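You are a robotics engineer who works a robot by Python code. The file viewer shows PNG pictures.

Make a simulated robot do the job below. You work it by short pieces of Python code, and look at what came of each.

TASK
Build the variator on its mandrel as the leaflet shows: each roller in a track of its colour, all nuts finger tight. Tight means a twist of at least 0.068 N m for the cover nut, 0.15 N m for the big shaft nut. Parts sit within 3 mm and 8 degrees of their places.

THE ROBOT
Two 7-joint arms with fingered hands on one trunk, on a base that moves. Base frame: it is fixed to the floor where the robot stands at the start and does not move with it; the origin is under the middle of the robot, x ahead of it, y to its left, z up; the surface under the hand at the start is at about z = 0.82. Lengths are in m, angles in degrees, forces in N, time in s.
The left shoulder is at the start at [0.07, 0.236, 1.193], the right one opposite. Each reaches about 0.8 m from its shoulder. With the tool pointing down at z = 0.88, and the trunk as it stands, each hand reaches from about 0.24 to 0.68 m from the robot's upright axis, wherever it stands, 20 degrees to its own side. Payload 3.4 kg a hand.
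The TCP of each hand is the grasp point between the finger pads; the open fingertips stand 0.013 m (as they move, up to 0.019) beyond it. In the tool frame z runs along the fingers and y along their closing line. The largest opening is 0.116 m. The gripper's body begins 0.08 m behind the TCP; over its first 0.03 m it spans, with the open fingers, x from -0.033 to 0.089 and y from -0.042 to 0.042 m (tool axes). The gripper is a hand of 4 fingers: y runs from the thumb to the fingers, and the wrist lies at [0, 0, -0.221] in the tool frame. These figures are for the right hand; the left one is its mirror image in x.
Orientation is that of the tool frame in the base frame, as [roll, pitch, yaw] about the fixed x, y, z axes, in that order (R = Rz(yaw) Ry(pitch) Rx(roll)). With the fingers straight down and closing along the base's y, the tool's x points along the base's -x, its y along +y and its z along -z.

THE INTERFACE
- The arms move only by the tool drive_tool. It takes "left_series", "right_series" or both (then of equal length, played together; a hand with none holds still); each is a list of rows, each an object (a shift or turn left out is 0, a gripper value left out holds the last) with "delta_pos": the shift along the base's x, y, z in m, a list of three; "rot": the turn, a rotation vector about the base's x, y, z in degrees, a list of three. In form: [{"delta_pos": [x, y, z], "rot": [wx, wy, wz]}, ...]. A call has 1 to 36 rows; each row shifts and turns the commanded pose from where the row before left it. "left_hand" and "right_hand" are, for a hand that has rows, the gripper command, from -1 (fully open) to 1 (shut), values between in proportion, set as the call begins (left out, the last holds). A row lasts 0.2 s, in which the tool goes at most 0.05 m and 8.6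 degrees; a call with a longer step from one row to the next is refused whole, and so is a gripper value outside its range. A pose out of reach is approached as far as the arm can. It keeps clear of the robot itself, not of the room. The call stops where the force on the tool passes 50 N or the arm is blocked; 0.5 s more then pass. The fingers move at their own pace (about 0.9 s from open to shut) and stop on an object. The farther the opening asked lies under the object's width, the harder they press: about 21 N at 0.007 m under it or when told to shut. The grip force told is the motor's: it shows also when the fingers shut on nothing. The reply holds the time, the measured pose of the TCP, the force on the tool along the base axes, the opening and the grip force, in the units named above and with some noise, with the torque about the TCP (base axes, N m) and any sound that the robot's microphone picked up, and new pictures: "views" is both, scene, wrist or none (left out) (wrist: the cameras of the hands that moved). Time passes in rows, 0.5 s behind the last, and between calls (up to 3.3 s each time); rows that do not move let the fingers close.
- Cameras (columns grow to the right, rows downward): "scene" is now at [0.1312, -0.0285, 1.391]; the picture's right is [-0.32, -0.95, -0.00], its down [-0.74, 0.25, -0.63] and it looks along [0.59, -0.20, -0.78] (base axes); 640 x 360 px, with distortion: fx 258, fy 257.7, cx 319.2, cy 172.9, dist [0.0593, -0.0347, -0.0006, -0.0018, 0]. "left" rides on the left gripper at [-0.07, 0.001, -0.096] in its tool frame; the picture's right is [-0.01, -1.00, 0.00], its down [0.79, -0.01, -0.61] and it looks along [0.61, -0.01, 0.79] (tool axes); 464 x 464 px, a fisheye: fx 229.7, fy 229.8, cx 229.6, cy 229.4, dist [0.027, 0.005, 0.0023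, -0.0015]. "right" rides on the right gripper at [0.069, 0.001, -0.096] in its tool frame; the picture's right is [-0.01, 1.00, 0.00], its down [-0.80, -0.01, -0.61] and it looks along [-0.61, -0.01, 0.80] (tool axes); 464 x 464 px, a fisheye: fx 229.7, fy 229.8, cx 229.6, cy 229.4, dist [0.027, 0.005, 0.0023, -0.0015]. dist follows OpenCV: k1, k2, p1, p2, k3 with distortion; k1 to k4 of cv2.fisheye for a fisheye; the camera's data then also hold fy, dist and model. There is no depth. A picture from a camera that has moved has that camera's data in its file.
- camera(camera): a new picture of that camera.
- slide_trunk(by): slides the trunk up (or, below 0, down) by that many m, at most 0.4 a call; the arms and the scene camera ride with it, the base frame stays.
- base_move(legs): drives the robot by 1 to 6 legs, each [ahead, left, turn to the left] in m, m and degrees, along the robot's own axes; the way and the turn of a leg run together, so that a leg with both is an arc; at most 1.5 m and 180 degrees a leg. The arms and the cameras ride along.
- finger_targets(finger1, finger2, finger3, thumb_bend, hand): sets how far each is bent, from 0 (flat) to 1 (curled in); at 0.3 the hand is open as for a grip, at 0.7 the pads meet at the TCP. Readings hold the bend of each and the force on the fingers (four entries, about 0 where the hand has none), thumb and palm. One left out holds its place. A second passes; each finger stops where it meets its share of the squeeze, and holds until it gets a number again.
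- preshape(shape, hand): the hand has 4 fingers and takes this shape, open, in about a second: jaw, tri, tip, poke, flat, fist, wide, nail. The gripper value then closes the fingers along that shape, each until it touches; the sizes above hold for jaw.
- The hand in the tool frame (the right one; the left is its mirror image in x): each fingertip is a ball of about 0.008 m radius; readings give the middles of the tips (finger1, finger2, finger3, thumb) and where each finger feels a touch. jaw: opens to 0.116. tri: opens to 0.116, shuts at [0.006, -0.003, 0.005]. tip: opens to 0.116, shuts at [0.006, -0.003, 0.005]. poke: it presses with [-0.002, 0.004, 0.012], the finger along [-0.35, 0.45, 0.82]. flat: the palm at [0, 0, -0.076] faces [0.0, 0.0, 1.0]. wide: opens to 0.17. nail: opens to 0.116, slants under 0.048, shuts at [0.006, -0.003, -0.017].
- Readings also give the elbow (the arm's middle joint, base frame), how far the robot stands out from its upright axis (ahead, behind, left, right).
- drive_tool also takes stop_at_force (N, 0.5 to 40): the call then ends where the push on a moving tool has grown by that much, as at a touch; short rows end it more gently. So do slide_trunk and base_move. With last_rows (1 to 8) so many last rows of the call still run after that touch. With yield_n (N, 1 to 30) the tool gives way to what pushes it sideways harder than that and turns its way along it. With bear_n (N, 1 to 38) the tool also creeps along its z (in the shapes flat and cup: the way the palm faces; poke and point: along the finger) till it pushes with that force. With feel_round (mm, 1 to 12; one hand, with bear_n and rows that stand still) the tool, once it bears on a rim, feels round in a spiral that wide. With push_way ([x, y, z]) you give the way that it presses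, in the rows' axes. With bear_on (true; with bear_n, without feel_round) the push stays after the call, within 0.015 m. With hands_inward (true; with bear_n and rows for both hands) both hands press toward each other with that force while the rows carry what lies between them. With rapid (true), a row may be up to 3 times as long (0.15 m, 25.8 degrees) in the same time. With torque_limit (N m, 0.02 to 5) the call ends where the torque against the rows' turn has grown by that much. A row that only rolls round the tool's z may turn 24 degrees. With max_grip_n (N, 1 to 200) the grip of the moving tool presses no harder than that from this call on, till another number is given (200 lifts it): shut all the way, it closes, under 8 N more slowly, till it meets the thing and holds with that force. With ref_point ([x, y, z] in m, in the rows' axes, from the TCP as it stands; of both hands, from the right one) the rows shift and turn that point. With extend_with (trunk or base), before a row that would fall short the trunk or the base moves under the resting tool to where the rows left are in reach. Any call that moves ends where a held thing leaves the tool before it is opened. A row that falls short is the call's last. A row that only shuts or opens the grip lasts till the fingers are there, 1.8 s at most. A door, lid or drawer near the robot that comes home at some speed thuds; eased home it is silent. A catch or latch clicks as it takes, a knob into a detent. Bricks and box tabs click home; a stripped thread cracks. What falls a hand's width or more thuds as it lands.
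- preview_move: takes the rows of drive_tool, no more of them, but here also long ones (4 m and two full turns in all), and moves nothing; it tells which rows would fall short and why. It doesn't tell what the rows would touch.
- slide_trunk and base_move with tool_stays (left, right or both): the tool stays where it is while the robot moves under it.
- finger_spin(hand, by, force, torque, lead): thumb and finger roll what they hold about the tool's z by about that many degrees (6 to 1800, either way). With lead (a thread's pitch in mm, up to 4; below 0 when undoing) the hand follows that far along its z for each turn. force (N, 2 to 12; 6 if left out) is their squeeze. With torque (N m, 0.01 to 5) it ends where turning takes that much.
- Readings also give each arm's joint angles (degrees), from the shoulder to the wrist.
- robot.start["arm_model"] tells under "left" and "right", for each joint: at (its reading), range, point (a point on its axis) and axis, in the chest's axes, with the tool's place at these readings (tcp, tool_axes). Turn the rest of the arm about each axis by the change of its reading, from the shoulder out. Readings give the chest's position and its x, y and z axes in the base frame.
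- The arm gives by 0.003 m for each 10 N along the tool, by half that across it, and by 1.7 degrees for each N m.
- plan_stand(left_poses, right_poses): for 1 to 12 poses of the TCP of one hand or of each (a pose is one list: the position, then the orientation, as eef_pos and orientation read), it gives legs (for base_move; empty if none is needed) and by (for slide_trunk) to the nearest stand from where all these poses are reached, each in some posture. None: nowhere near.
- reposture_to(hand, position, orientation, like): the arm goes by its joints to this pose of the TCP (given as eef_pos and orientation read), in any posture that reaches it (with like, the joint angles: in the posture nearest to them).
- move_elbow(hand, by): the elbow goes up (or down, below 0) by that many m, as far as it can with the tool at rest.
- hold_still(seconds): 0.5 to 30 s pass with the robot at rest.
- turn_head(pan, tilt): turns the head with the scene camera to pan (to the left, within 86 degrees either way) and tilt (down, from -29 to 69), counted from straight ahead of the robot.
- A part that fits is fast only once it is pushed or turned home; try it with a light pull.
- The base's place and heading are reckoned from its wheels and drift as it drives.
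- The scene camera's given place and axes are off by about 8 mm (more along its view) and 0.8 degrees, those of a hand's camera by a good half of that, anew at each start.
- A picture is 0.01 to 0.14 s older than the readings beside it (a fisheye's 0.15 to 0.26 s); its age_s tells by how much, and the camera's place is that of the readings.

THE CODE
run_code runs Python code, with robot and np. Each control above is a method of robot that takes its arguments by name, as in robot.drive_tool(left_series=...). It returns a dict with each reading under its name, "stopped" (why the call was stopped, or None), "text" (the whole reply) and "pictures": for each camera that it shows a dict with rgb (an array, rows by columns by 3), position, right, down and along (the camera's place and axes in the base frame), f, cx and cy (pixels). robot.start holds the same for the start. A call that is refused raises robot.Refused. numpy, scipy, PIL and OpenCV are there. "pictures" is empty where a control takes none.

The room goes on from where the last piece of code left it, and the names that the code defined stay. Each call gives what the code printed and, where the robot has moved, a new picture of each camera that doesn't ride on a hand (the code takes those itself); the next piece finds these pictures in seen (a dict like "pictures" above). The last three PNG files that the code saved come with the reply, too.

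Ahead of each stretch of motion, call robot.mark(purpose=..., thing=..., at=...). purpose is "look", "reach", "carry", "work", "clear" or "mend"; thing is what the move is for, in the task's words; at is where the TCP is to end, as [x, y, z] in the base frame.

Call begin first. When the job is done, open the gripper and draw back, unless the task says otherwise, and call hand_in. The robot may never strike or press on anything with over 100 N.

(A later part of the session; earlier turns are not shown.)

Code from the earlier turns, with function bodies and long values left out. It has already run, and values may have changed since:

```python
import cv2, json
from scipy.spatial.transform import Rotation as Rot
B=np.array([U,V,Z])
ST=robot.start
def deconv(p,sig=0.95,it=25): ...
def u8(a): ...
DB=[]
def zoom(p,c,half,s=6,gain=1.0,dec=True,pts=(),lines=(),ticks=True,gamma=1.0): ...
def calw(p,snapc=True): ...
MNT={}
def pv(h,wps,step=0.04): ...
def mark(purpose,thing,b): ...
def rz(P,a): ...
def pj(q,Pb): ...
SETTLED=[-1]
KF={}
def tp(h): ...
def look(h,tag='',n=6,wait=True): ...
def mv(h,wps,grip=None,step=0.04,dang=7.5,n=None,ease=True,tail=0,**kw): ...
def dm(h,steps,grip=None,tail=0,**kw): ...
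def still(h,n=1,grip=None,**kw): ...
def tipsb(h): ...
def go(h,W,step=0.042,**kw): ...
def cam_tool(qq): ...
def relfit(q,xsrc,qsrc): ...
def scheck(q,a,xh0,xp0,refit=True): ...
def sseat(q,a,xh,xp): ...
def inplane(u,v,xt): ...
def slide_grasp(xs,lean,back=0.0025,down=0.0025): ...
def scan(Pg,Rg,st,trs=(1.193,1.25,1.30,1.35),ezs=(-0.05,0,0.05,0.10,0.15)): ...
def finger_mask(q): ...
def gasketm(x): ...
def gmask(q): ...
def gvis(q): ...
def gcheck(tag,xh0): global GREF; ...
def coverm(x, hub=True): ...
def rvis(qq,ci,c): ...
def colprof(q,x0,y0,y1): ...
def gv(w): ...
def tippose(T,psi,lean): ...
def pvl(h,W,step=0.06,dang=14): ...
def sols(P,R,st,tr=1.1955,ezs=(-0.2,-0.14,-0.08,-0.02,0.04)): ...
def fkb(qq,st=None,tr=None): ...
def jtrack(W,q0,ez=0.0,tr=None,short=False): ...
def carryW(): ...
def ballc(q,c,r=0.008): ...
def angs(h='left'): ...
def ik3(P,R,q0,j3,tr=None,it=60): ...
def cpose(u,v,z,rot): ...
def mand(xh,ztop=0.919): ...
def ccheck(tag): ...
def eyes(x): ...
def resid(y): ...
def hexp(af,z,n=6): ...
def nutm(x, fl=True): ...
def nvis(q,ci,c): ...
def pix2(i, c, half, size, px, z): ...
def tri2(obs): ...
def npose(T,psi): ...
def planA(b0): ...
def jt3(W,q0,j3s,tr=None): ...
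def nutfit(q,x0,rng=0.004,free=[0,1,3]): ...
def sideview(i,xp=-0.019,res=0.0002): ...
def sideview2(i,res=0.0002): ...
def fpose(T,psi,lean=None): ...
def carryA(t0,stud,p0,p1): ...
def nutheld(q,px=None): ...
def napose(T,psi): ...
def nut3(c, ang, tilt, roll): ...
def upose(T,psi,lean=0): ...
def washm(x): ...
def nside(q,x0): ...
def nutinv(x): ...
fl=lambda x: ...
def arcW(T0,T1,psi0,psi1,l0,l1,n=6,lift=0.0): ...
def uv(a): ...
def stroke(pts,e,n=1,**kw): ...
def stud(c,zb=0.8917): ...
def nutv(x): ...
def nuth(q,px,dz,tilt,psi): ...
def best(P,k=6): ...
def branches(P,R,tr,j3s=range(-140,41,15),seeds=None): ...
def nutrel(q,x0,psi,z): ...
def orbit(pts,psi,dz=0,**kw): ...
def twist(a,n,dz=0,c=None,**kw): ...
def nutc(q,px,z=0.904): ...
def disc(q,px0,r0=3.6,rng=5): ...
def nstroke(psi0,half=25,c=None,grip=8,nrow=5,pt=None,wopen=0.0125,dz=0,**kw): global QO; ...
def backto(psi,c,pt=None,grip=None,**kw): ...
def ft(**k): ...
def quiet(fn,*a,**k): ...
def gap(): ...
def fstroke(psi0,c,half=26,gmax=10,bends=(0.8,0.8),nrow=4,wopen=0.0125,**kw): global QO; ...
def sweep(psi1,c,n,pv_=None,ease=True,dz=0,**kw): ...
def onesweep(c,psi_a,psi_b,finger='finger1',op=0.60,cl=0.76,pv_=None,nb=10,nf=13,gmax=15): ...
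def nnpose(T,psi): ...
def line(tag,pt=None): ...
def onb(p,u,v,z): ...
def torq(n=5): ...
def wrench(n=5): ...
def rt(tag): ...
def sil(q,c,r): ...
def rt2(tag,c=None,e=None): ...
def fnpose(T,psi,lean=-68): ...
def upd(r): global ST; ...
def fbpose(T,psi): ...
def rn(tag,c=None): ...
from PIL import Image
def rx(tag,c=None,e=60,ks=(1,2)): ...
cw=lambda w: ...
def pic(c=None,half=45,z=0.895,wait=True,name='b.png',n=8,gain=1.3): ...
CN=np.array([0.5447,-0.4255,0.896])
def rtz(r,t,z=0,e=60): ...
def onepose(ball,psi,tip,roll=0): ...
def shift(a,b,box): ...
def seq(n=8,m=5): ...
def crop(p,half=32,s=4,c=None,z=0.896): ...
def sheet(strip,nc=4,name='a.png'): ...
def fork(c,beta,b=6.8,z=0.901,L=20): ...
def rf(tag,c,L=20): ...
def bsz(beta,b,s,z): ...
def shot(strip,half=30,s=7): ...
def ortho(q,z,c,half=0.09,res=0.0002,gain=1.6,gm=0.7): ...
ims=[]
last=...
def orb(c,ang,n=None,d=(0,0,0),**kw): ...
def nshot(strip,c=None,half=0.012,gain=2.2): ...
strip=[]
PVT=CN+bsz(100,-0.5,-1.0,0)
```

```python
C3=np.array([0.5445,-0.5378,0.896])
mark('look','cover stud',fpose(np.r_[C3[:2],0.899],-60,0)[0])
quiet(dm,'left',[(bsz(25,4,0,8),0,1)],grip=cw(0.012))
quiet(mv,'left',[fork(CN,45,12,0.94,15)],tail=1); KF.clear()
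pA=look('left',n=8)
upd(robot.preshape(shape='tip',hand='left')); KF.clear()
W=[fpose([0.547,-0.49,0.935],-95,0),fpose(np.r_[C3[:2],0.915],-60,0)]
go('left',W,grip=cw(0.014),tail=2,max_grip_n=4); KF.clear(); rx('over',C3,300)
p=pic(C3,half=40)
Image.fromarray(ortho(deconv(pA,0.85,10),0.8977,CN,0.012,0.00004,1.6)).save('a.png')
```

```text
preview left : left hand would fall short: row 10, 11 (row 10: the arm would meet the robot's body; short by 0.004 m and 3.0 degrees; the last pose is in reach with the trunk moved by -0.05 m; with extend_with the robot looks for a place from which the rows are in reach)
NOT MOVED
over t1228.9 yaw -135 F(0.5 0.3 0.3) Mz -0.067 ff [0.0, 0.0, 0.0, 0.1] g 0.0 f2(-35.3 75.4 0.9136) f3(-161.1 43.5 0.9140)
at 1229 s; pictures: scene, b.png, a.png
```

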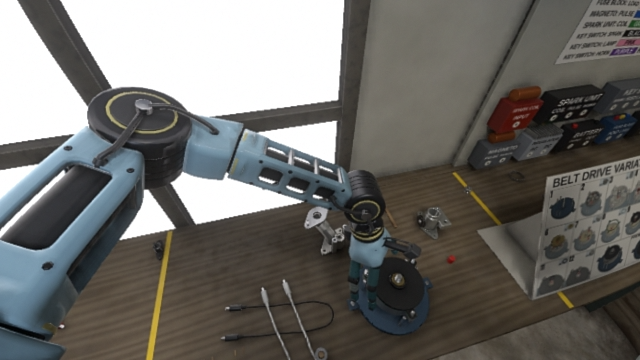

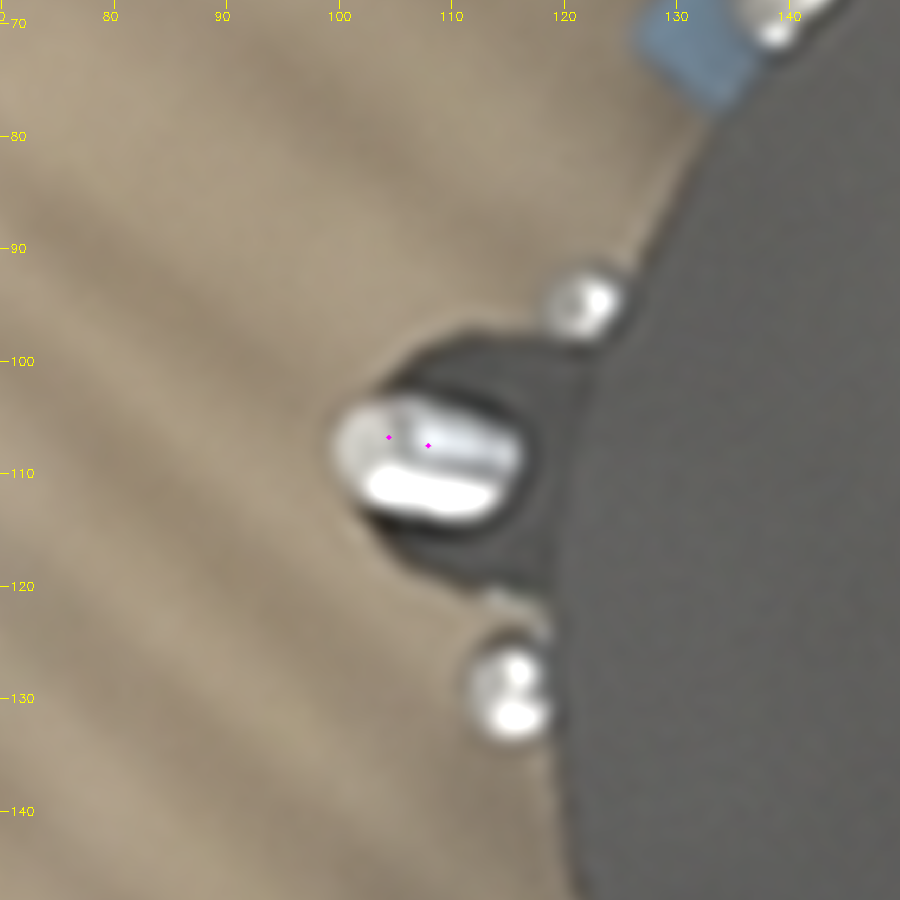

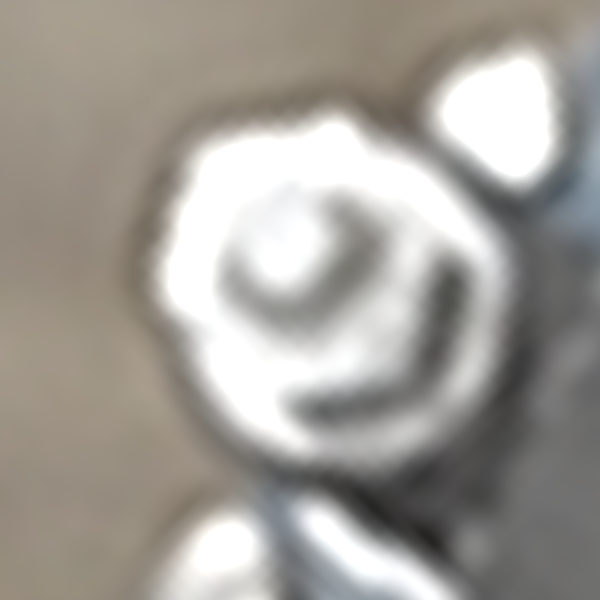

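```python
C2=np.array([0.4475,-0.4812,0.896]); print(ST['left_joint angles'])
for psi in (-165,-150):
    W=[fpose([0.50,-0.44,0.94],-145,0),fpose(np.r_[C2[:2],0.925],psi,0),fpose(np.r_[C2[:2],0.897],psi,0)]
    pv('left',W,0.042); jt3(W,ST['left_joint angles'],[ST['left_joint angles'][2]])
W=[fpose([0.50,-0.44,0.94],-80,0),fpose(np.r_[C2[:2],0.925],-10,0),fpose(np.r_[C2[:2],0.897],-10,0)]
pv('left',W,0.042)
```

```text
[93.9, 11.6, -116.9, 94.0, -78.1, 50.2, -124.7]
preview left : every row is in reach
[100, -6, -117, 90, -78, 63, -119] m 17 e 0.000 tcp [ 0.484 -0.451  0.945] wrist [ 0.485 -0.451  1.166] elb [ 0.58 -0.19  1.3 ]
[97, -18, -117, 81, -77, 63, -135] m 5 e 0.000 tcp [ 0.429 -0.486  0.93 ] wrist [ 0.429 -0.486  1.151] elb [ 0.54 -0.24  1.28]
[91, -18, -117, 79, -84, 64, -135] m 5 e 0.000 tcp [ 0.429 -0.486  0.902] wrist [ 0.429 -0.486  1.123] elb [ 0.54 -0.24  1.25]
preview left : every row is in reach
[100, -6, -117, 90, -78, 63, -119] m 17 e 0.000 tcp [ 0.484 -0.451  0.945] wrist [ 0.485 -0.451  1.166] elb [ 0.58 -0.19  1.3 ]
[97, -18, -117, 80, -77, 63, -121] m 5 e 0.000 tcp [ 0.431 -0.491  0.93 ] wrist [ 0.431 -0.491  1.151] elb [ 0.54 -0.24  1.28]
[90, -18, -117, 77, -83, 64, -121] m 5 e 0.000 tcp [ 0.431 -0.491  0.902] wrist [ 0.431 -0.491  1.123] elb [ 0.54 -0.24  1.25]
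preview left : every row is in reach
at 1229 s; pictures: scene
```

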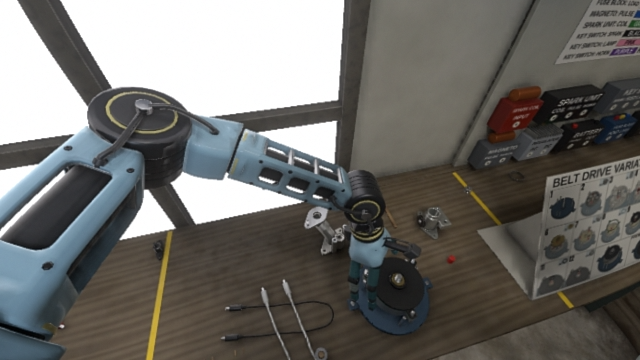

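```python
mark('look','cover stud',fpose(np.r_[C2[:2],0.899],-170,0)[0])
W=[fpose([0.52,-0.435,0.938],-140,0),fpose([0.47,-0.465,0.936],-160,0),fpose([C2[0]-0.001,C2[1],0.913],-170,0)]
go('left',W,grip=cw(0.012),tail=3,max_grip_n=4); KF.clear(); rx('over',C2,180)
p=pic(C2,half=40)
```

```text
preview left : every row is in reach
left t=1231.7 at [ 0.4278 -0.4845  0.9177] yaw -170.0 tilt [-0. -0.] F [0.4 0.3 0.6] M [-0.01  0.02  0.01] w 0.0111 g 0.1 j [  92  -17 -115   81  -84   65 -138]
  >> stops so far: 1
over t1231.7 yaw -170 F(-0.0 0.6 -0.4) Mz 0.023 ff [0.1, 0.1, 0.1, 0.1] g 0.1 f2(-0.6 16.2 0.9115) f3(4.4 -11.9 0.9113)
at 1232 s; pictures: scene, b.png
```

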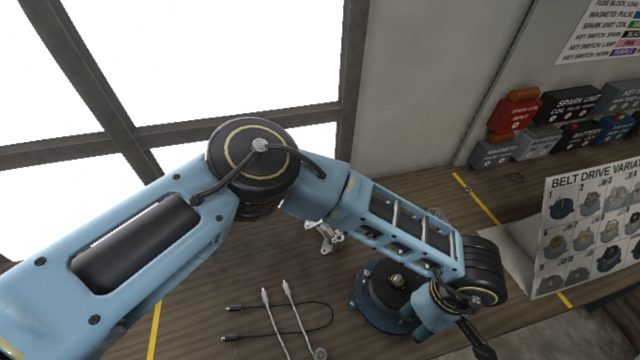

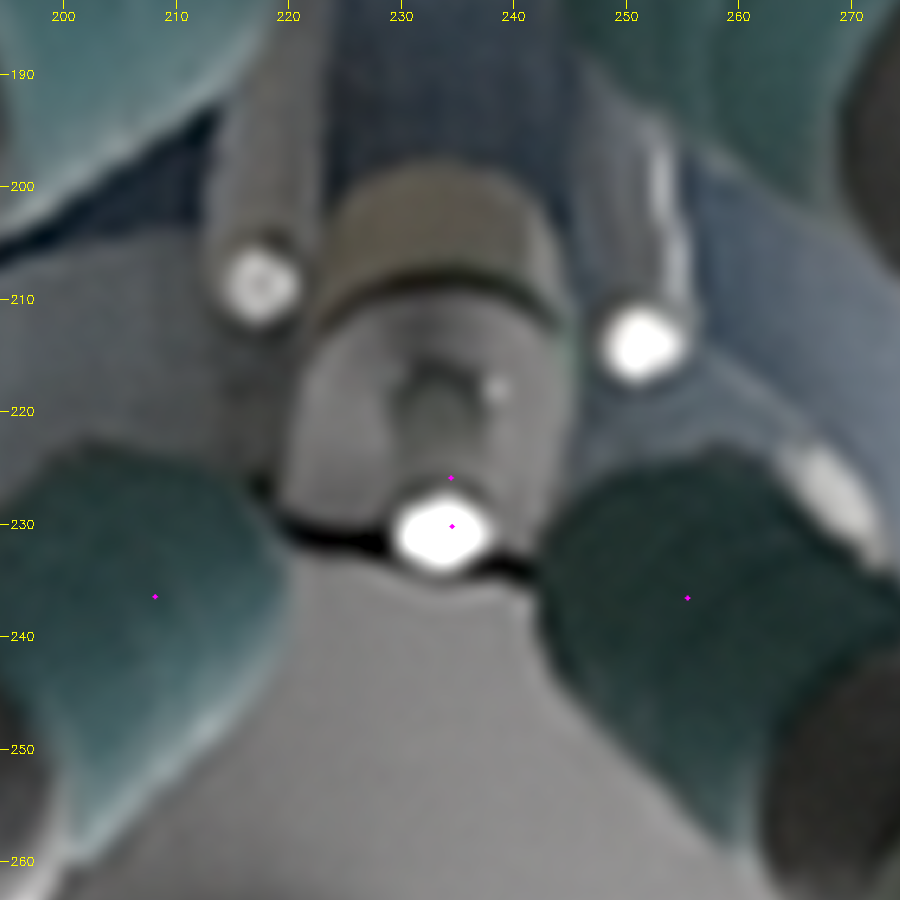

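```python
quiet(dm,'left',[(rtz(-0.6,-1.7,-4,180),0,1)],grip=cw(0.006),tail=3); KF.clear(); rx('set',C2,180)
quiet(dm,'left',[(rtz(0,0,-3,180),0,1)],tail=2); KF.clear(); rx('set',C2,180)
for k in range(12):
    quiet(dm,'left',[(rtz(0,0,-1,180),0,1)],tail=2); KF.clear(); F=rx('d%d'%k,C2,180)
    if np.linalg.norm(F)>7: break
p=pic(C2,half=40)
```

```text
set t1233.5 yaw -170 F(0.1 -0.2 0.1) Mz -0.004 ff [0.1, 0.0, 0.0, 0.0] g 0.1 f2(0.2 10.9 0.9085) f3(3.6 -11.5 0.9084) 
set t1234.3 yaw -170 F(-0.1 0.3 0.2) Mz -0.013 ff [0.0, 0.0, 0.0, 0.0] g 0.0 f2(0.4 10.5 0.9059) f3(3.8 -12.0 0.9057) 
d0 t1235.0 yaw -170 F(0.2 -0.1 0.7) Mz -0.013 ff [0.0, 0.1, 0.0, 0.1] g 0.1 f2(0.9 9.8 0.9049) f3(4.4 -12.7 0.9047) 
d1 t1235.7 yaw -170 F(0.1 0.6 -0.4) Mz 0.052 ff [0.0, 0.1, 0.0, 0.1] g 0.1 f2(1.4 11.2 0.9031) f3(4.8 -11.3 0.9029) 
d2 t1236.4 yaw -170 F(0.4 0.0 -0.2) Mz 0.009 ff [0.0, 0.0, 0.0, 0.0] g 0.0 f2(1.2 11.0 0.9032) f3(4.7 -11.4 0.9030) 
d3 t1237.1 yaw -170 F(0.4 -0.2 0.2) Mz -0.005 ff [0.1, 0.1, 0.1, 0.0] g 0.1 f2(1.5 11.2 0.9026) f3(4.9 -11.2 0.9024) 
d4 t1237.8 yaw -170 F(-0.0 0.6 -0.0) Mz 0.042 ff [0.0, 0.0, 0.2, 0.0] g 0.0 f2(1.1 10.1 0.9022) f3(4.5 -12.3 0.9020) 
d5 t1238.5 yaw -170 F(0.1 0.1 0.0) Mz 0.002 ff [0.0, 0.1, 0.1, 0.1] g 0.0 f2(-0.5 9.6 0.9003) f3(3.6 -13.1 0.9007) 
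d6 t1239.2 yaw -170 F(-0.4 0.3 0.2) Mz 0.018 ff [0.0, 0.0, 0.0, 0.0] g 0.1 f2(0.2 10.6 0.8972) f3(4.3 -12.2 0.8976) 
d7 t1239.9 yaw -170 F(-0.3 -0.0 -0.3) Mz -0.029 ff [0.0, 0.1, 0.1, 0.0] g 0.1 f2(0.2 10.6 0.8970) f3(4.3 -12.2 0.8974) 
d8 t1240.6 yaw -170 F(0.2 0.5 0.6) Mz 0.030 ff [0.0, 0.0, 0.0, 0.0] g 0.0 f2(0.2 10.8 0.8970) f3(4.3 -12.0 0.8974) 
d9 t1241.3 yaw -170 F(-0.1 1.2 1.1) Mz -0.004 ff [0.0, 0.0, 0.1, 0.0] g 0.1 f2(0.9 10.3 0.8952) f3(5.0 -12.4 0.8956) 
d10 t1242.3 yaw -170 F(1.8 0.8 2.2) Mz -0.049 ff [0.1, 0.1, 0.0, 0.1] g 0.1 f2(-0.0 10.7 0.8946) f3(4.3 -12.3 0.8959) 
d11 t1243.1 yaw -170 F(2.8 0.9 3.2) Mz -0.029 ff [0.0, 0.0, 0.0, 0.1] g 0.1 f2(-0.9 10.1 0.8952) f3(3.5 -12.9 0.8966)
at 1244 s; pictures: scene, b.png
```

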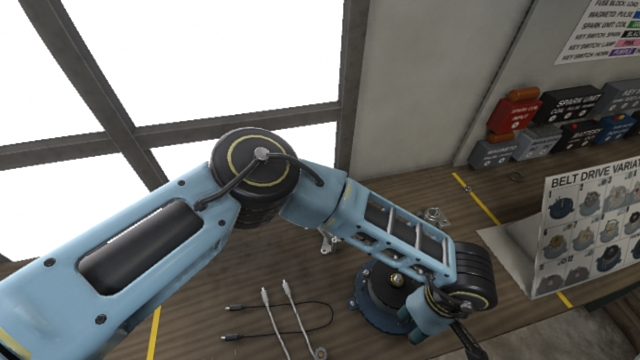

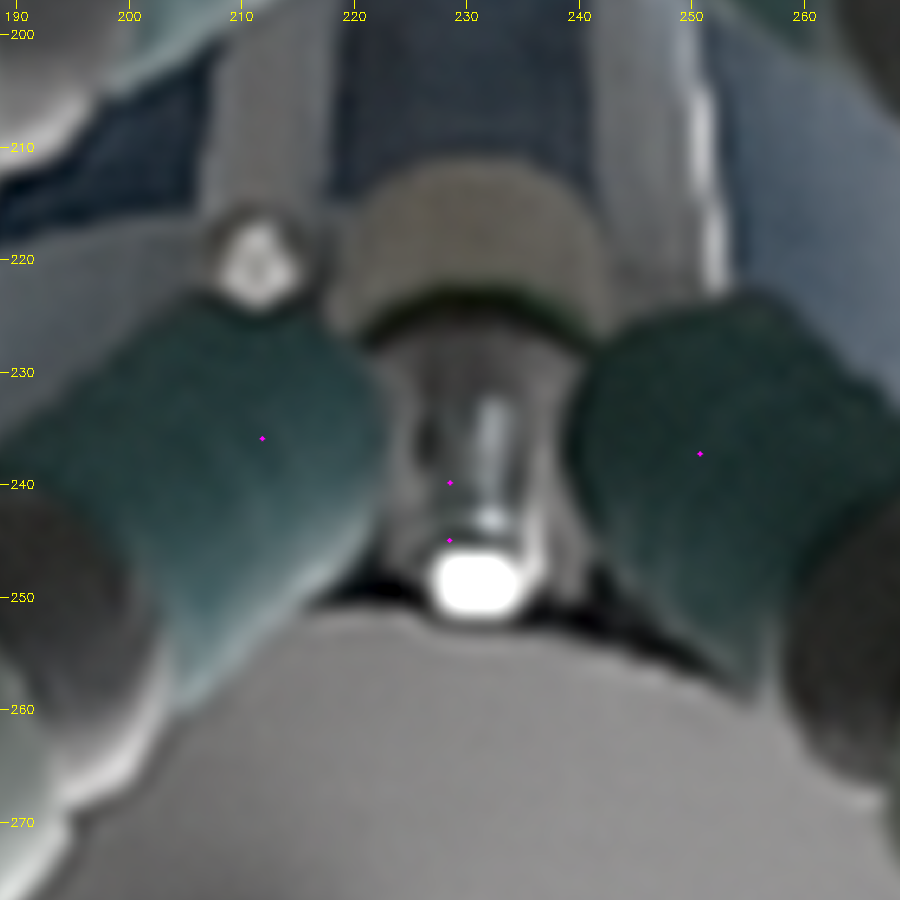

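```python
quiet(dm,'left',[(rtz(-2.5,0,5,180),0,2)],tail=2); KF.clear(); rx('up',C2,180)
quiet(still,'left',5,grip=1.0,max_grip_n=4); KF.clear(); rx('pinch',C2,180)
p=pic(C2,half=40)
```

```text
up t1248.3 yaw -170 F(0.2 -0.0 0.2) Mz 0.039 ff [0.1, 0.0, 0.0, 0.1] g 0.0 f2(-2.5 9.4 0.8984) f3(0.6 -12.1 0.8991) 
pinch t1249.9 yaw -170 F(1.3 -0.1 1.8) Mz -0.025 ff [0.0, 0.0, 0.1, 0.1] g 3.9 f2(-1.0 5.6 0.8997) f3(1.5 -8.9 0.8990)
at 1251 s; pictures: scene, b.png
```

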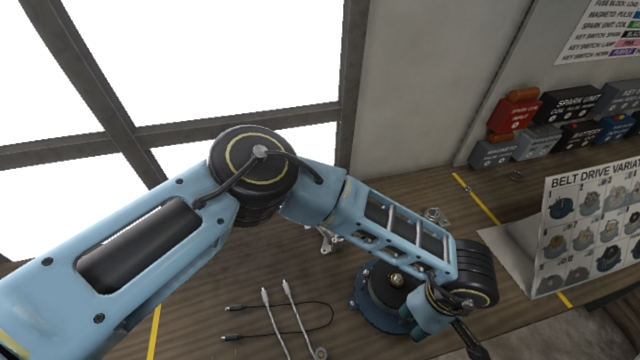

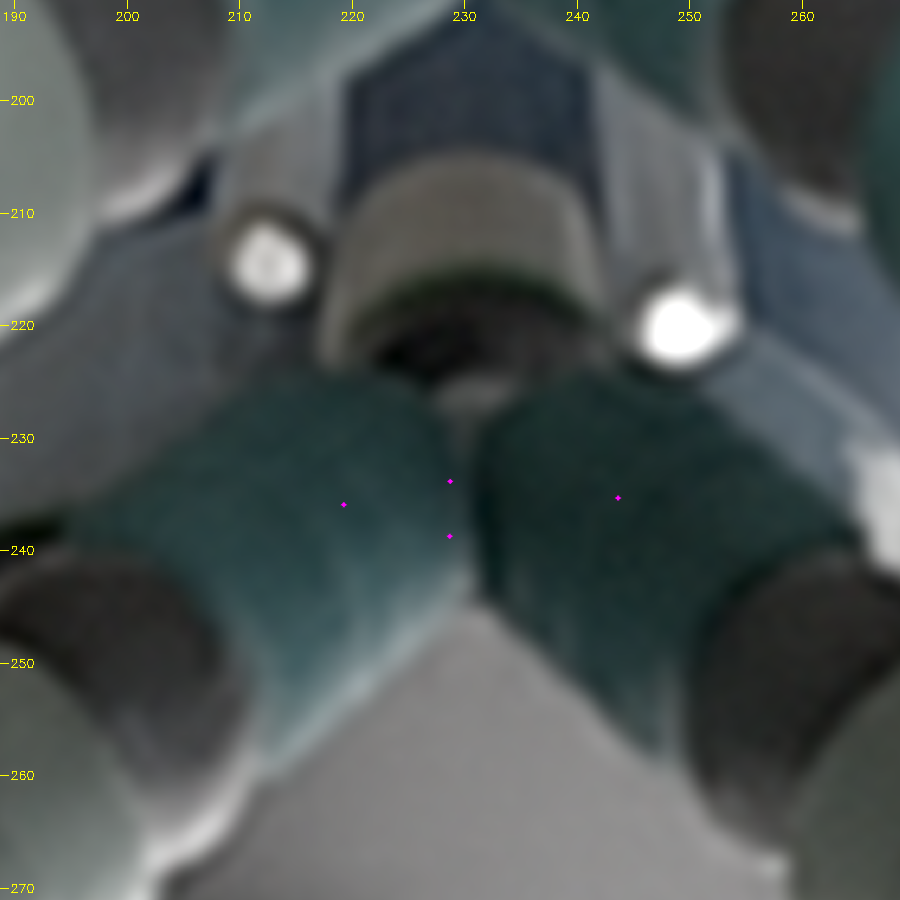

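```python
mark('reach','cover nut',fbpose(np.r_[CN[:2],0.906],100)[0])
quiet(dm,'left',[([0,0,0.012],0,1),([0.012,0.006,0.028],10,2)],grip=cw(0.012))
upd(robot.preshape(shape='nail',hand='left')); KF.clear()
def yawpath(p0,p1,a0,a1,pose,n=6):
    return [pose(np.asarray(p0)+(np.asarray(p1)-np.asarray(p0))*s,a0+(a1-a0)*s) for s in np.linspace(0,1,n+1)[1:]]
W=yawpath([0.46,-0.47,0.955],np.r_[CN[:2],0.935],-160,100,fbpose)
r=pv('left',W,0.042)
if 'every row' in r['text']:
    quiet(still,'left',1,grip=cw(0.014),max_grip_n=21)
    mv('left',W+[fbpose(np.r_[CN[:2],0.918],100)],dang=20,rapid=True,tail=3); KF.clear(); rf('hover',CN)
    p=pic(half=35)
    Image.fromarray(ortho(deconv(p,0.85,10),0.8977,CN,0.012,0.00004,1.3)).save('a.png')
```

```text
preview left : every row is in reach
left t=1258.6 at [ 0.5414 -0.4068  0.9005] yaw 100.0 tilt [-0. -0.] F [-0.7  0.6  0.1] M [0.01 0.04 0.01] w 0.0143 g 0.0 j [ 104   -2 -130   94  -75   50  120]
  >> stops so far: 1
hover t1258.6 beta -80 F(-0.0 0.1 -0.2) Mz 0.007 ff 0.1 0.0 g 0.0 balls (-2.4 -16.0 0.9183) (-1.7 14.6 0.9183) touch - -
at 1259 s; pictures: scene, b.png, a.png
```

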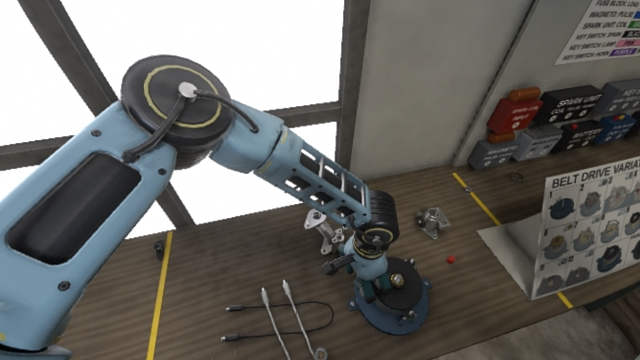

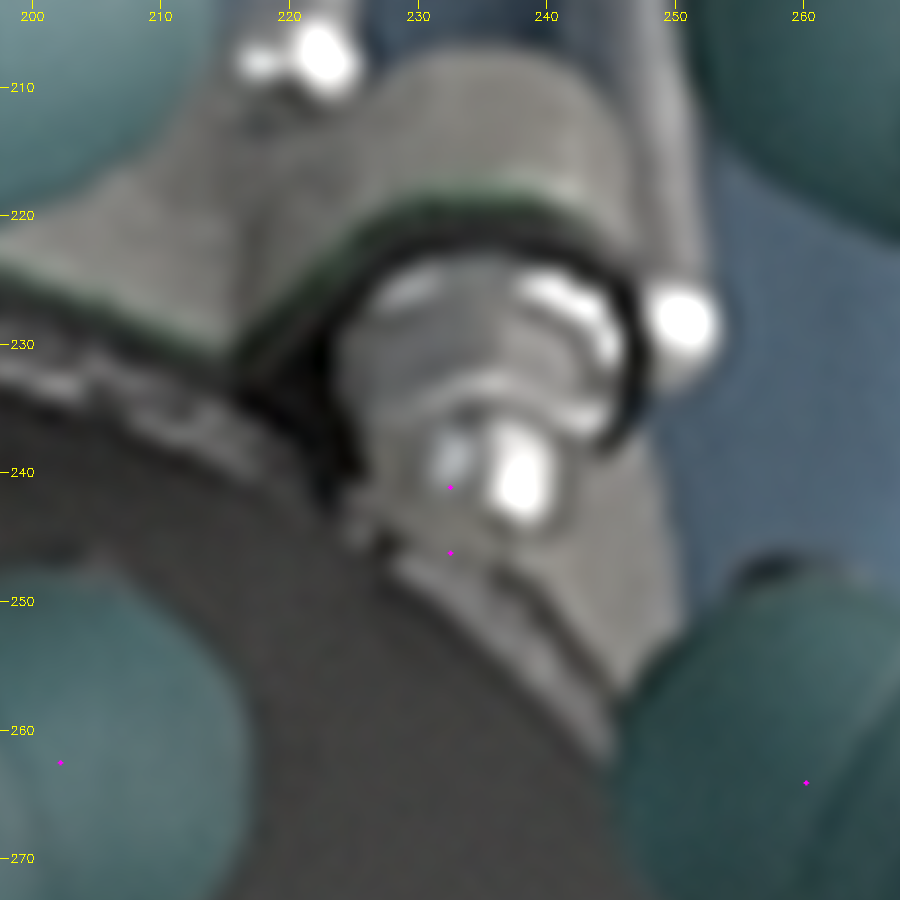

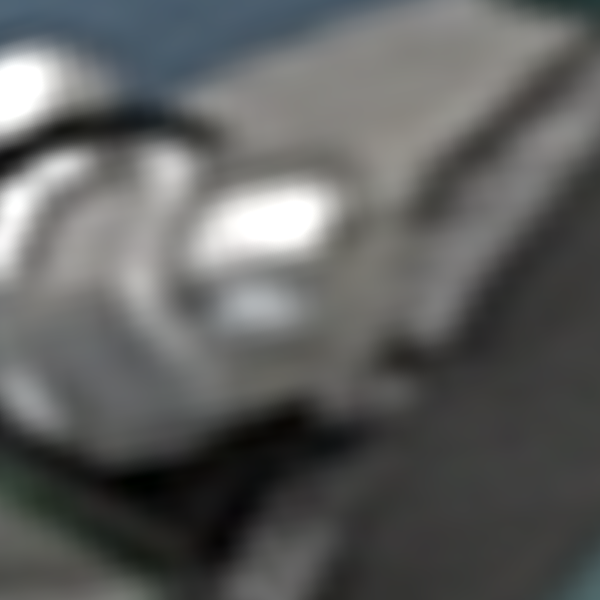

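```python
C1=np.array([0.5459,-0.4249,0.896])
mark('work','cover nut',fbpose(np.r_[C1[:2],0.902],10)[0])
quiet(mv,'left',[fbpose(np.r_[C1[:2],0.9115],100)],grip=1.0,max_grip_n=21,step=0.004,tail=4); KF.clear(); rf('shut',C1)
strip=[]; shot(strip)
for k in range(10):
    quiet(dm,'left',[([0,0,-0.0017],0,1)],tail=2); KF.clear(); F=rf('d%d'%k,C1)
    if k in(2,5): shot(strip)
    if F[2]>17: break
shot(strip); sheet(strip,2)
```

```text
shut t1260.6 beta -80 F(0.4 -0.0 -0.1) Mz 0.010 ff 0.1 0.1 g 21.4 balls (1.9 -4.3 0.9134) (0.3 5.6 0.9125) touch - - 
d0 t1261.3 beta -80 F(-0.1 0.1 0.4) Mz -0.012 ff 0.0 0.0 g 20.9 balls (2.3 -2.6 0.9127) (1.4 4.9 0.9129) touch - - 
d1 t1262.6 beta -80 F(-0.4 0.7 1.8) Mz -0.022 ff 0.1 0.1 g 20.3 balls (2.1 -2.6 0.9111) (3.0 5.8 0.9097) touch - - 
d2 t1263.8 beta -80 F(-0.4 0.9 3.7) Mz -0.006 ff 3.1 0.0 g 20.7 balls (0.9 -3.9 0.9086) (1.2 11.1 0.9050) touch (-1.1 -0.8 0.9006) - 
d3 t1265.6 beta -80 F(-0.7 2.1 6.0) Mz 0.003 ff 6.1 0.0 g 21.0 balls (0.8 -4.4 0.9085) (1.1 10.6 0.9050) touch (0.1 -0.5 0.9001) - 
d4 t1266.8 beta -80 F(0.5 -1.5 9.8) Mz -0.012 ff 0.0 0.9 g 5.1 balls (0.6 -4.5 0.9119) (1.3 8.7 0.9050) touch - (-0.4 3.8 0.9005) 
d5 t1267.9 beta -80 F(-0.1 -1.3 9.8) Mz 0.033 ff 0.1 2.0 g 5.0 balls (1.0 -7.5 0.9061) (1.0 8.1 0.9042) touch - (-1.4 3.6 0.8996) 
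d6 t1268.6 beta -80 F(0.7 -1.1 10.4) Mz 0.031 ff 0.0 0.4 g 5.1 balls (0.1 -9.1 0.9054) (0.1 7.5 0.9037) touch - (-1.9 2.6 0.8997) 
d7 t1269.4 beta -80 F(-1.0 1.2 14.1) Mz -0.041 ff 0.0 3.4 g 6.1 balls (-0.1 -7.2 0.9022) (0.1 8.0 0.9038) touch - (0.0 3.1 0.8971) 
d8 t1270.7 beta -80 F(-2.6 1.0 16.7) Mz 0.014 ff 0.2 11.5 g 15.4 balls (1.9 -7.2 0.9029) (1.9 6.9 0.9032) touch - (-0.2 4.3 0.8959) 
d9 t1272.0 beta -80 F(-0.7 -0.4 19.5) Mz -0.043 ff 0.1 0.6 g 5.2 balls (1.2 -7.2 0.9052) (1.3 6.9 0.9033) touch - (-1.6 3.1 0.8996)
at 1272 s; pictures: scene, a.png
```

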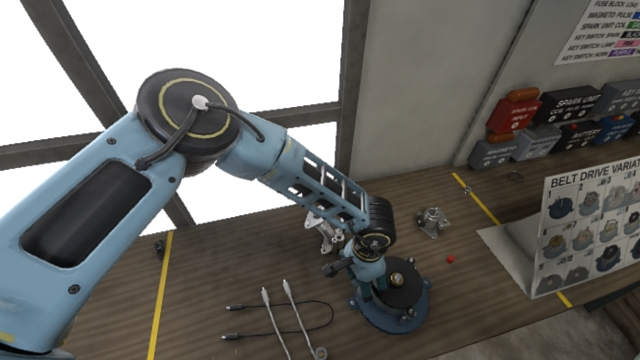

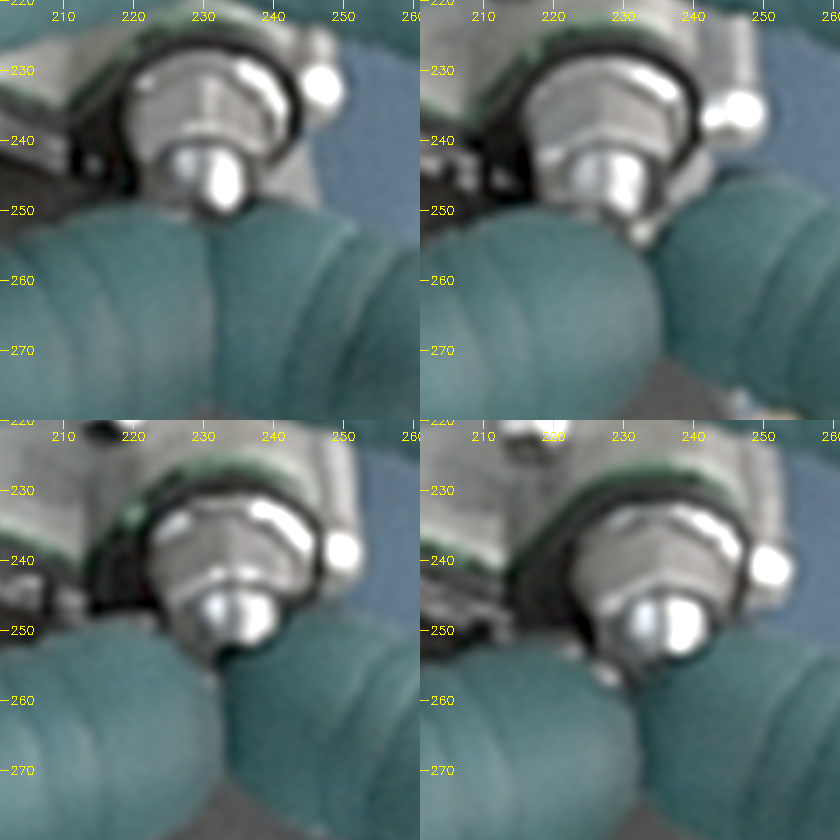

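```python
strip=[]
quiet(dm,'left',[(bsz(-80,-1.2,1.3,5),0,2)],grip=cw(0.004),tail=3,max_grip_n=5); KF.clear(); C1=C1+bsz(-80,0,1.3,0); rf('open4',C1); shot(strip)
quiet(still,'left',5,grip=1.0,max_grip_n=6); KF.clear(); rf('sq6',C1); shot(strip)
sheet(strip,2); print(ST['left_fingertips'],tp('left')[0])
```

```text
open4 t1273.4 beta -80 F(1.2 -0.7 4.7) Mz 0.034 ff 0.1 0.0 g 0.1 balls (0.6 -11.9 0.9014) (-0.1 7.6 0.9002) touch - - 
sq6 t1274.8 beta -80 F(0.1 -0.3 6.0) Mz -0.004 ff 0.1 0.1 g 6.3 balls (-0.5 -9.1 0.9020) (0.4 8.2 0.9020) touch - - 
[[-0.0187, 0.0074, -0.017], [0.0186, 0.0092, -0.0183], [0.0195, -0.0081, -0.0183], [-0.0185, -0.0062, -0.0169]] [ 0.544  -0.4058  0.8837]
at 1275 s; pictures: scene, a.png
```

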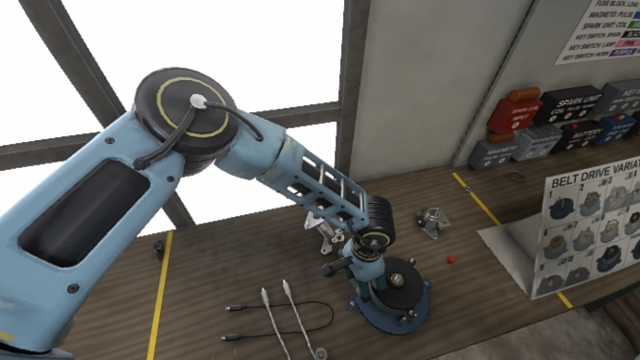

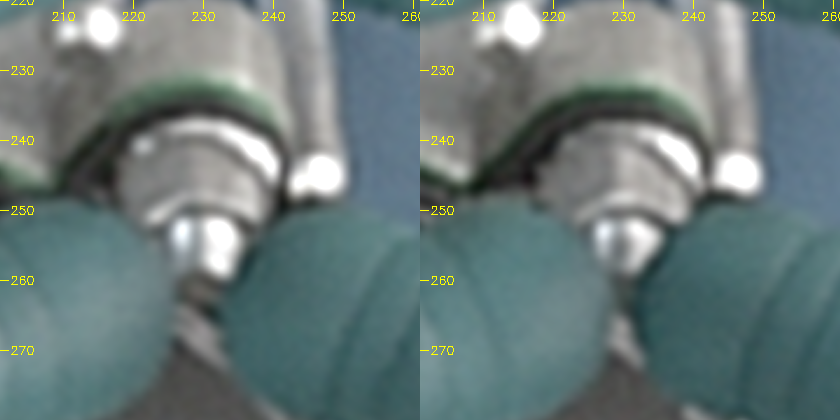

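```python
strip=[]
for g,dz in ((9,-0.7),(12,-0.7),(15,-0.7),(18,-0.7)):
    quiet(dm,'left',[(bsz(-80,-0.3,0,dz),0,1)],grip=1.0,tail=3,max_grip_n=g); KF.clear(); rf('sq%d'%g,C1); shot(strip)
    ff=ST['left_finger forces']
    if min(ff[1],ff[2])>6 or tipsb('left')[1:3,2].max()>0.9065: break
sheet(strip,2)
```

```text
sq9 t1276.0 beta -80 F(-2.2 0.3 8.5) Mz -0.023 ff 0.4 0.1 g 9.0 balls (-1.8 -5.6 0.9042) (-0.8 8.5 0.9047) touch (-1.5 -2.1 0.8985) - 
sq12 t1277.1 beta -80 F(-2.4 2.4 11.7) Mz -0.003 ff 0.1 0.1 g 12.4 balls (-2.0 -6.0 0.9055) (-1.0 9.4 0.9054) touch - - 
sq15 t1278.3 beta -80 F(-1.5 1.7 12.3) Mz -0.020 ff 0.2 0.1 g 15.4 balls (-0.1 -5.5 0.9045) (-1.3 8.7 0.9073) touch - -
at 1278 s; pictures: scene, a.png
```

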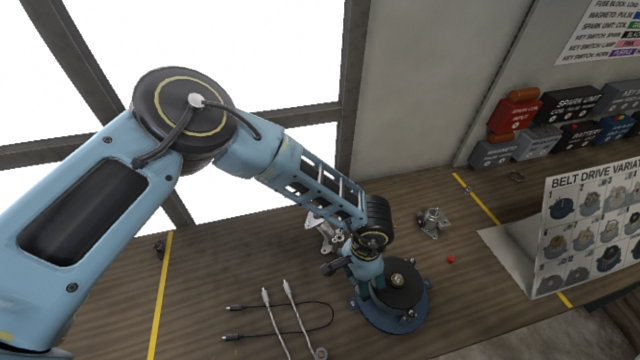

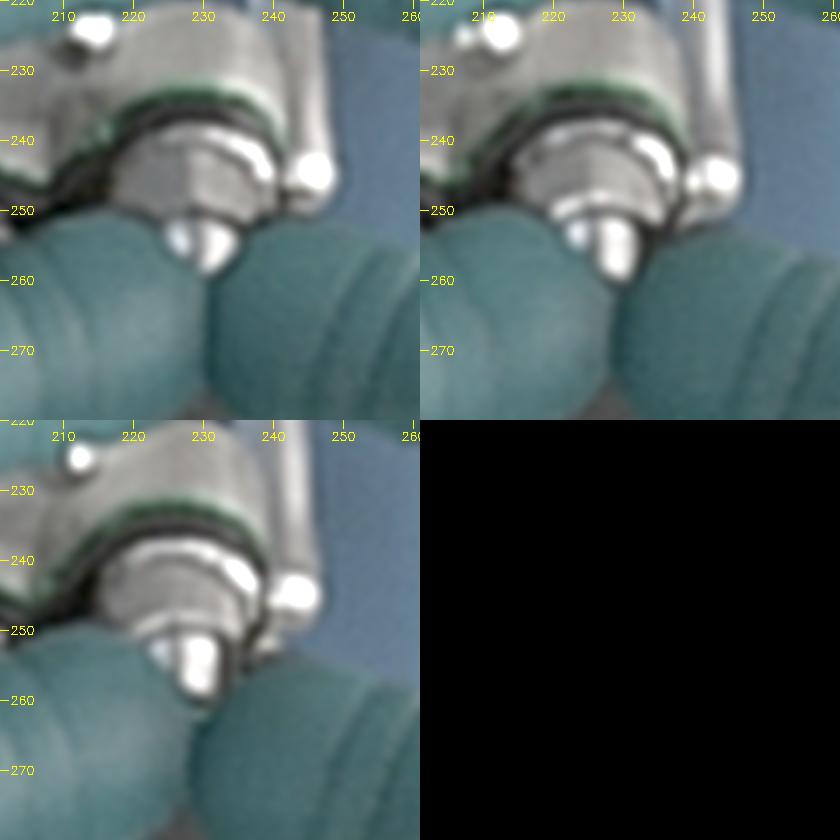

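```python
strip=[]
for k in range(7):
    quiet(dm,'left',[(bsz(-80,0.2 if k<3 else 0,-0.5 if k<3 else 0,-1.5),0,1)],grip=1.0,tail=3,max_grip_n=12); KF.clear(); F=rf('d%d'%k,C1)
    if k%2: shot(strip)
    ff=ST['left_finger forces']
    if min(ff[1],ff[2])>5 or F[2]>27: break
shot(strip); sheet(strip,2)
```

```text
d0 t1279.8 beta -80 F(-3.7 3.8 17.2) Mz -0.034 ff 0.1 0.0 g 8.8 balls (-1.9 -5.4 0.9044) (-1.5 9.2 0.9081) touch - - 
d1 t1281.3 beta -80 F(-4.4 4.0 16.6) Mz -0.020 ff 0.3 0.0 g 11.6 balls (-0.6 -7.0 0.9032) (-0.7 8.3 0.9052) touch - - 
d2 t1282.3 beta -80 F(-3.4 3.2 16.4) Mz 0.012 ff 11.2 4.4 g 12.0 balls (-0.7 -5.5 0.9038) (-0.6 9.4 0.9024) touch (-1.7 -1.9 0.8956) (0.5 5.3 0.8945) 
d3 t1283.7 beta -80 F(-3.3 3.2 17.4) Mz -0.019 ff 2.3 0.2 g 12.8 balls (0.4 -6.2 0.9037) (0.1 9.2 0.9009) touch (-2.0 -2.7 0.8954) - 
d4 t1284.7 beta -80 F(-3.4 2.5 19.8) Mz 0.045 ff 4.0 0.0 g 12.1 balls (0.8 -6.1 0.9026) (0.6 9.3 0.8998) touch (-1.3 -3.1 0.8954) - 
d5 t1286.2 beta -80 F(-3.5 3.3 22.4) Mz -0.001 ff 3.2 0.1 g 12.0 balls (-1.0 -6.0 0.9026) (-0.3 9.4 0.8994) touch (-1.5 -3.3 0.8955) - 
d6 t1287.6 beta -80 F(-4.2 2.8 24.0) Mz -0.052 ff 16.0 5.6 g 12.0 balls (-1.3 -6.0 0.9017) (-0.6 9.4 0.8986) touch (-1.8 -1.5 0.8956) (-0.0 4.8 0.8910)
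at 1288 s; pictures: scene, a.png
```

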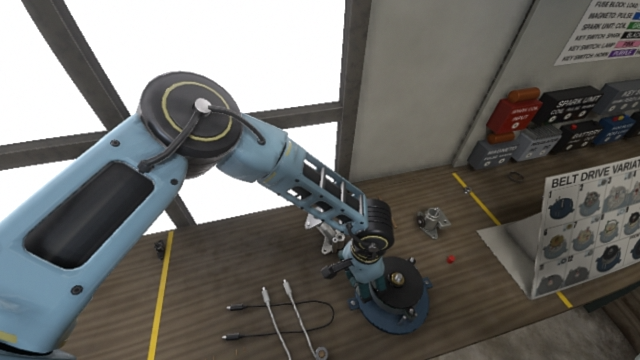

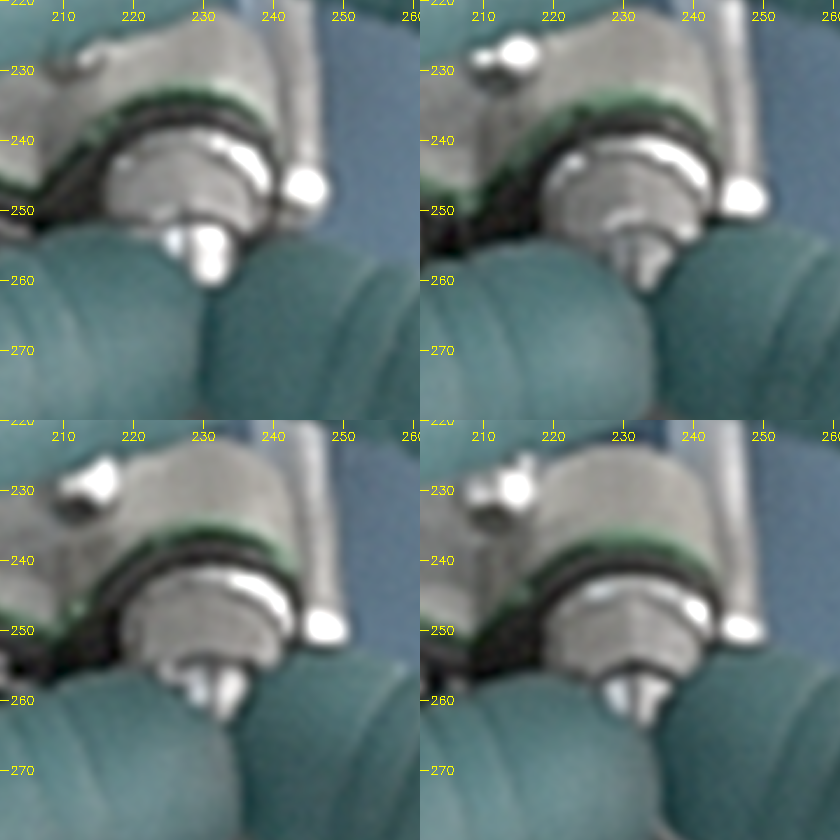

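```python
def mzavg(c,n=3):
    v=[]
    for k in range(n):
        quiet(still,'left',2); KF.clear(); v.append(quiet(rf,'',c))
    return np.mean(v,0)
strip=[]; print('base',np.round(mzavg(C1,4),3))
tb=tipsb('left'); PVT=(tb[1]+tb[2])/2; PVT=0.5*(PVT+C1)
for k in range(6):
    orb(PVT,-15,tail=3); KF.clear(); F=rf('o%d'%k,PVT); shot(strip)
    if np.linalg.norm(F[:3])>36: break
sheet(strip,3)
```

```text
base [-4.8    2.955 24.452  0.035]
o0 t1293.0 beta -95 F(-5.4 1.4 23.8) Mz 0.005 ff 7.7 0.1 g 12.5 balls (-1.6 -7.5 0.9022) (-1.4 8.4 0.9000) touch (-0.6 -3.0 0.8943) - 
o1 t1294.6 beta -110 F(-8.0 -0.2 25.5) Mz 0.101 ff 19.9 0.0 g 11.6 balls (-2.0 -8.2 0.9030) (-0.9 7.4 0.8992) touch (-1.3 -3.4 0.8948) - 
o2 t1295.9 beta -125 F(-8.8 -0.5 28.1) Mz 0.003 ff 16.3 0.0 g 11.8 balls (-1.9 -7.5 0.9032) (-0.8 8.1 0.8995) touch (-0.3 -3.2 0.8957) - 
o3 t1297.5 beta -140 F(-6.3 -2.3 26.0) Mz -0.027 ff 16.9 0.1 g 12.3 balls (-0.1 -8.6 0.9033) (0.7 7.8 0.8997) touch (-0.4 -5.0 0.8968) - 
o4 t1298.6 beta -155 F(-3.2 -2.3 26.1) Mz 0.007 ff 15.2 0.1 g 11.4 balls (1.4 -9.1 0.9021) (2.2 7.4 0.8985) touch (0.7 -5.0 0.8947) - 
o5 t1299.7 beta -170 F(-0.8 -2.0 26.2) Mz 0.054 ff 17.0 0.0 g 12.3 balls (2.2 -7.7 0.9032) (2.5 8.4 0.9007) touch (1.8 -3.9 0.8947) -
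at 1300 s; pictures: scene, a.png
```

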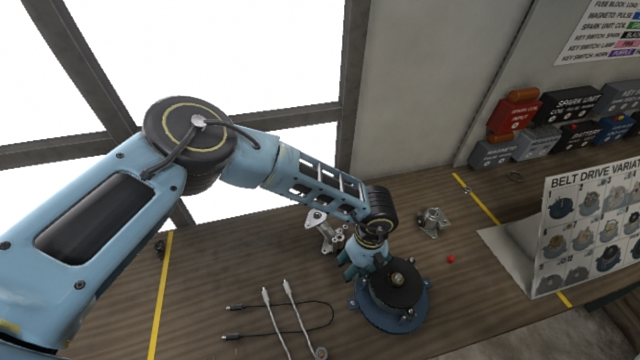

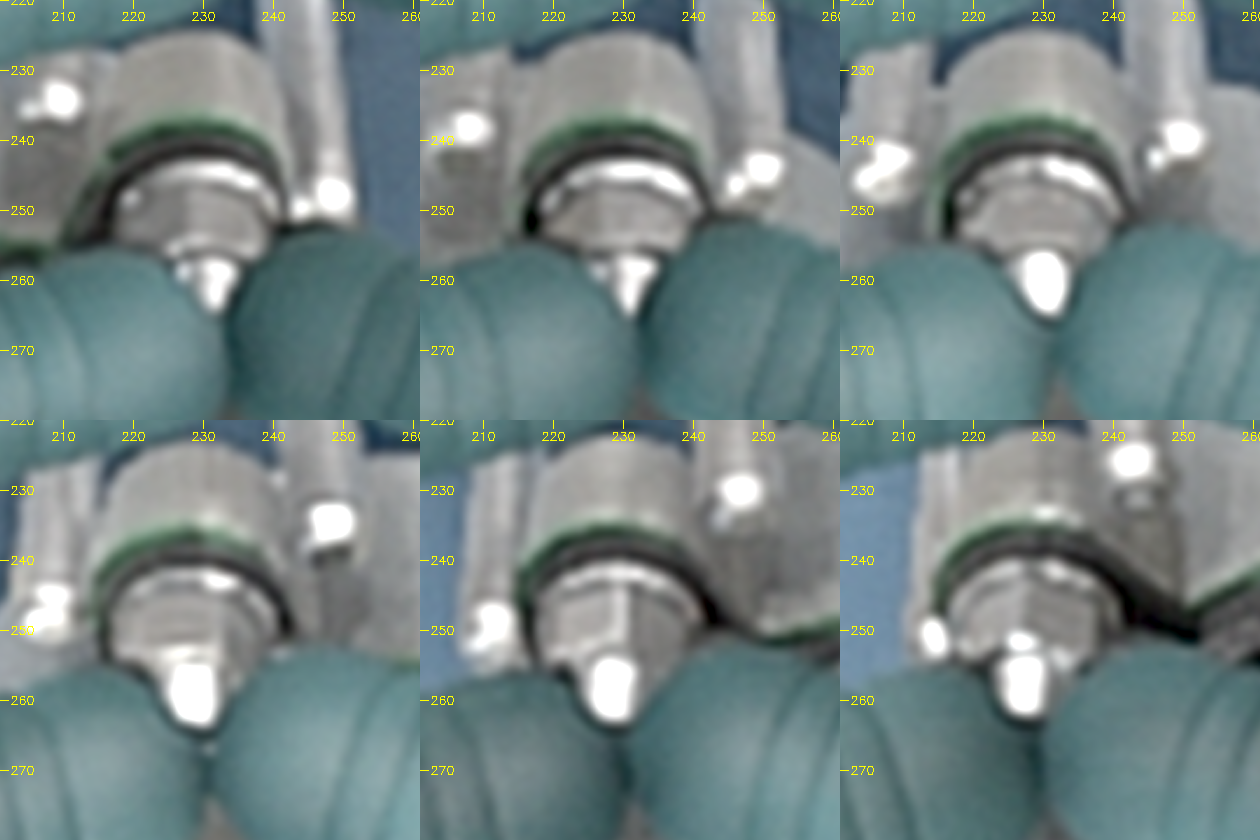

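```python
mark('reach','cover nut',fbpose(np.r_[C1[:2],0.899],70)[0])
quiet(dm,'left',[([0,0,0.024],0,2)],grip=cw(0.0035),max_grip_n=6); KF.clear()
C1=np.array([0.5459,-0.4245,0.896])
quiet(mv,'left',[fbpose(np.r_[C1[:2],0.914],40),fbpose(np.r_[C1[:2],0.9115],68)],dang=15,rapid=True,tail=4); KF.clear(); rf('hover',C1)
strip=[]; p=shot(strip); print(pj(p,np.r_[C1[:2],0.8977]),pj(p,np.r_[C1[:2],0.891]),[pj(p,t)[0] for t in tipsb('left')[1:3]]); 
Image.fromarray(zoom(p,(231,247),28,16,gain=1.4,gamma=0.7,pts=[pj(p,np.r_[C1[:2],z])[0] for z in(0.891,0.8977,0.9023)])).save('a.png')
```

```text
hover t1303.0 beta -112 F(-0.1 -0.2 0.2) Mz 0.023 ff 0.1 0.0 g 0.0 balls (0.0 -8.7 0.9110) (0.4 10.9 0.9101) touch - - 
[[229.3509 247.7901]] [[229.4193 240.2097]] [array([212.6521, 264.4574]), array([249.6928, 264.0791])]
at 1303 s; pictures: scene, a.png
```

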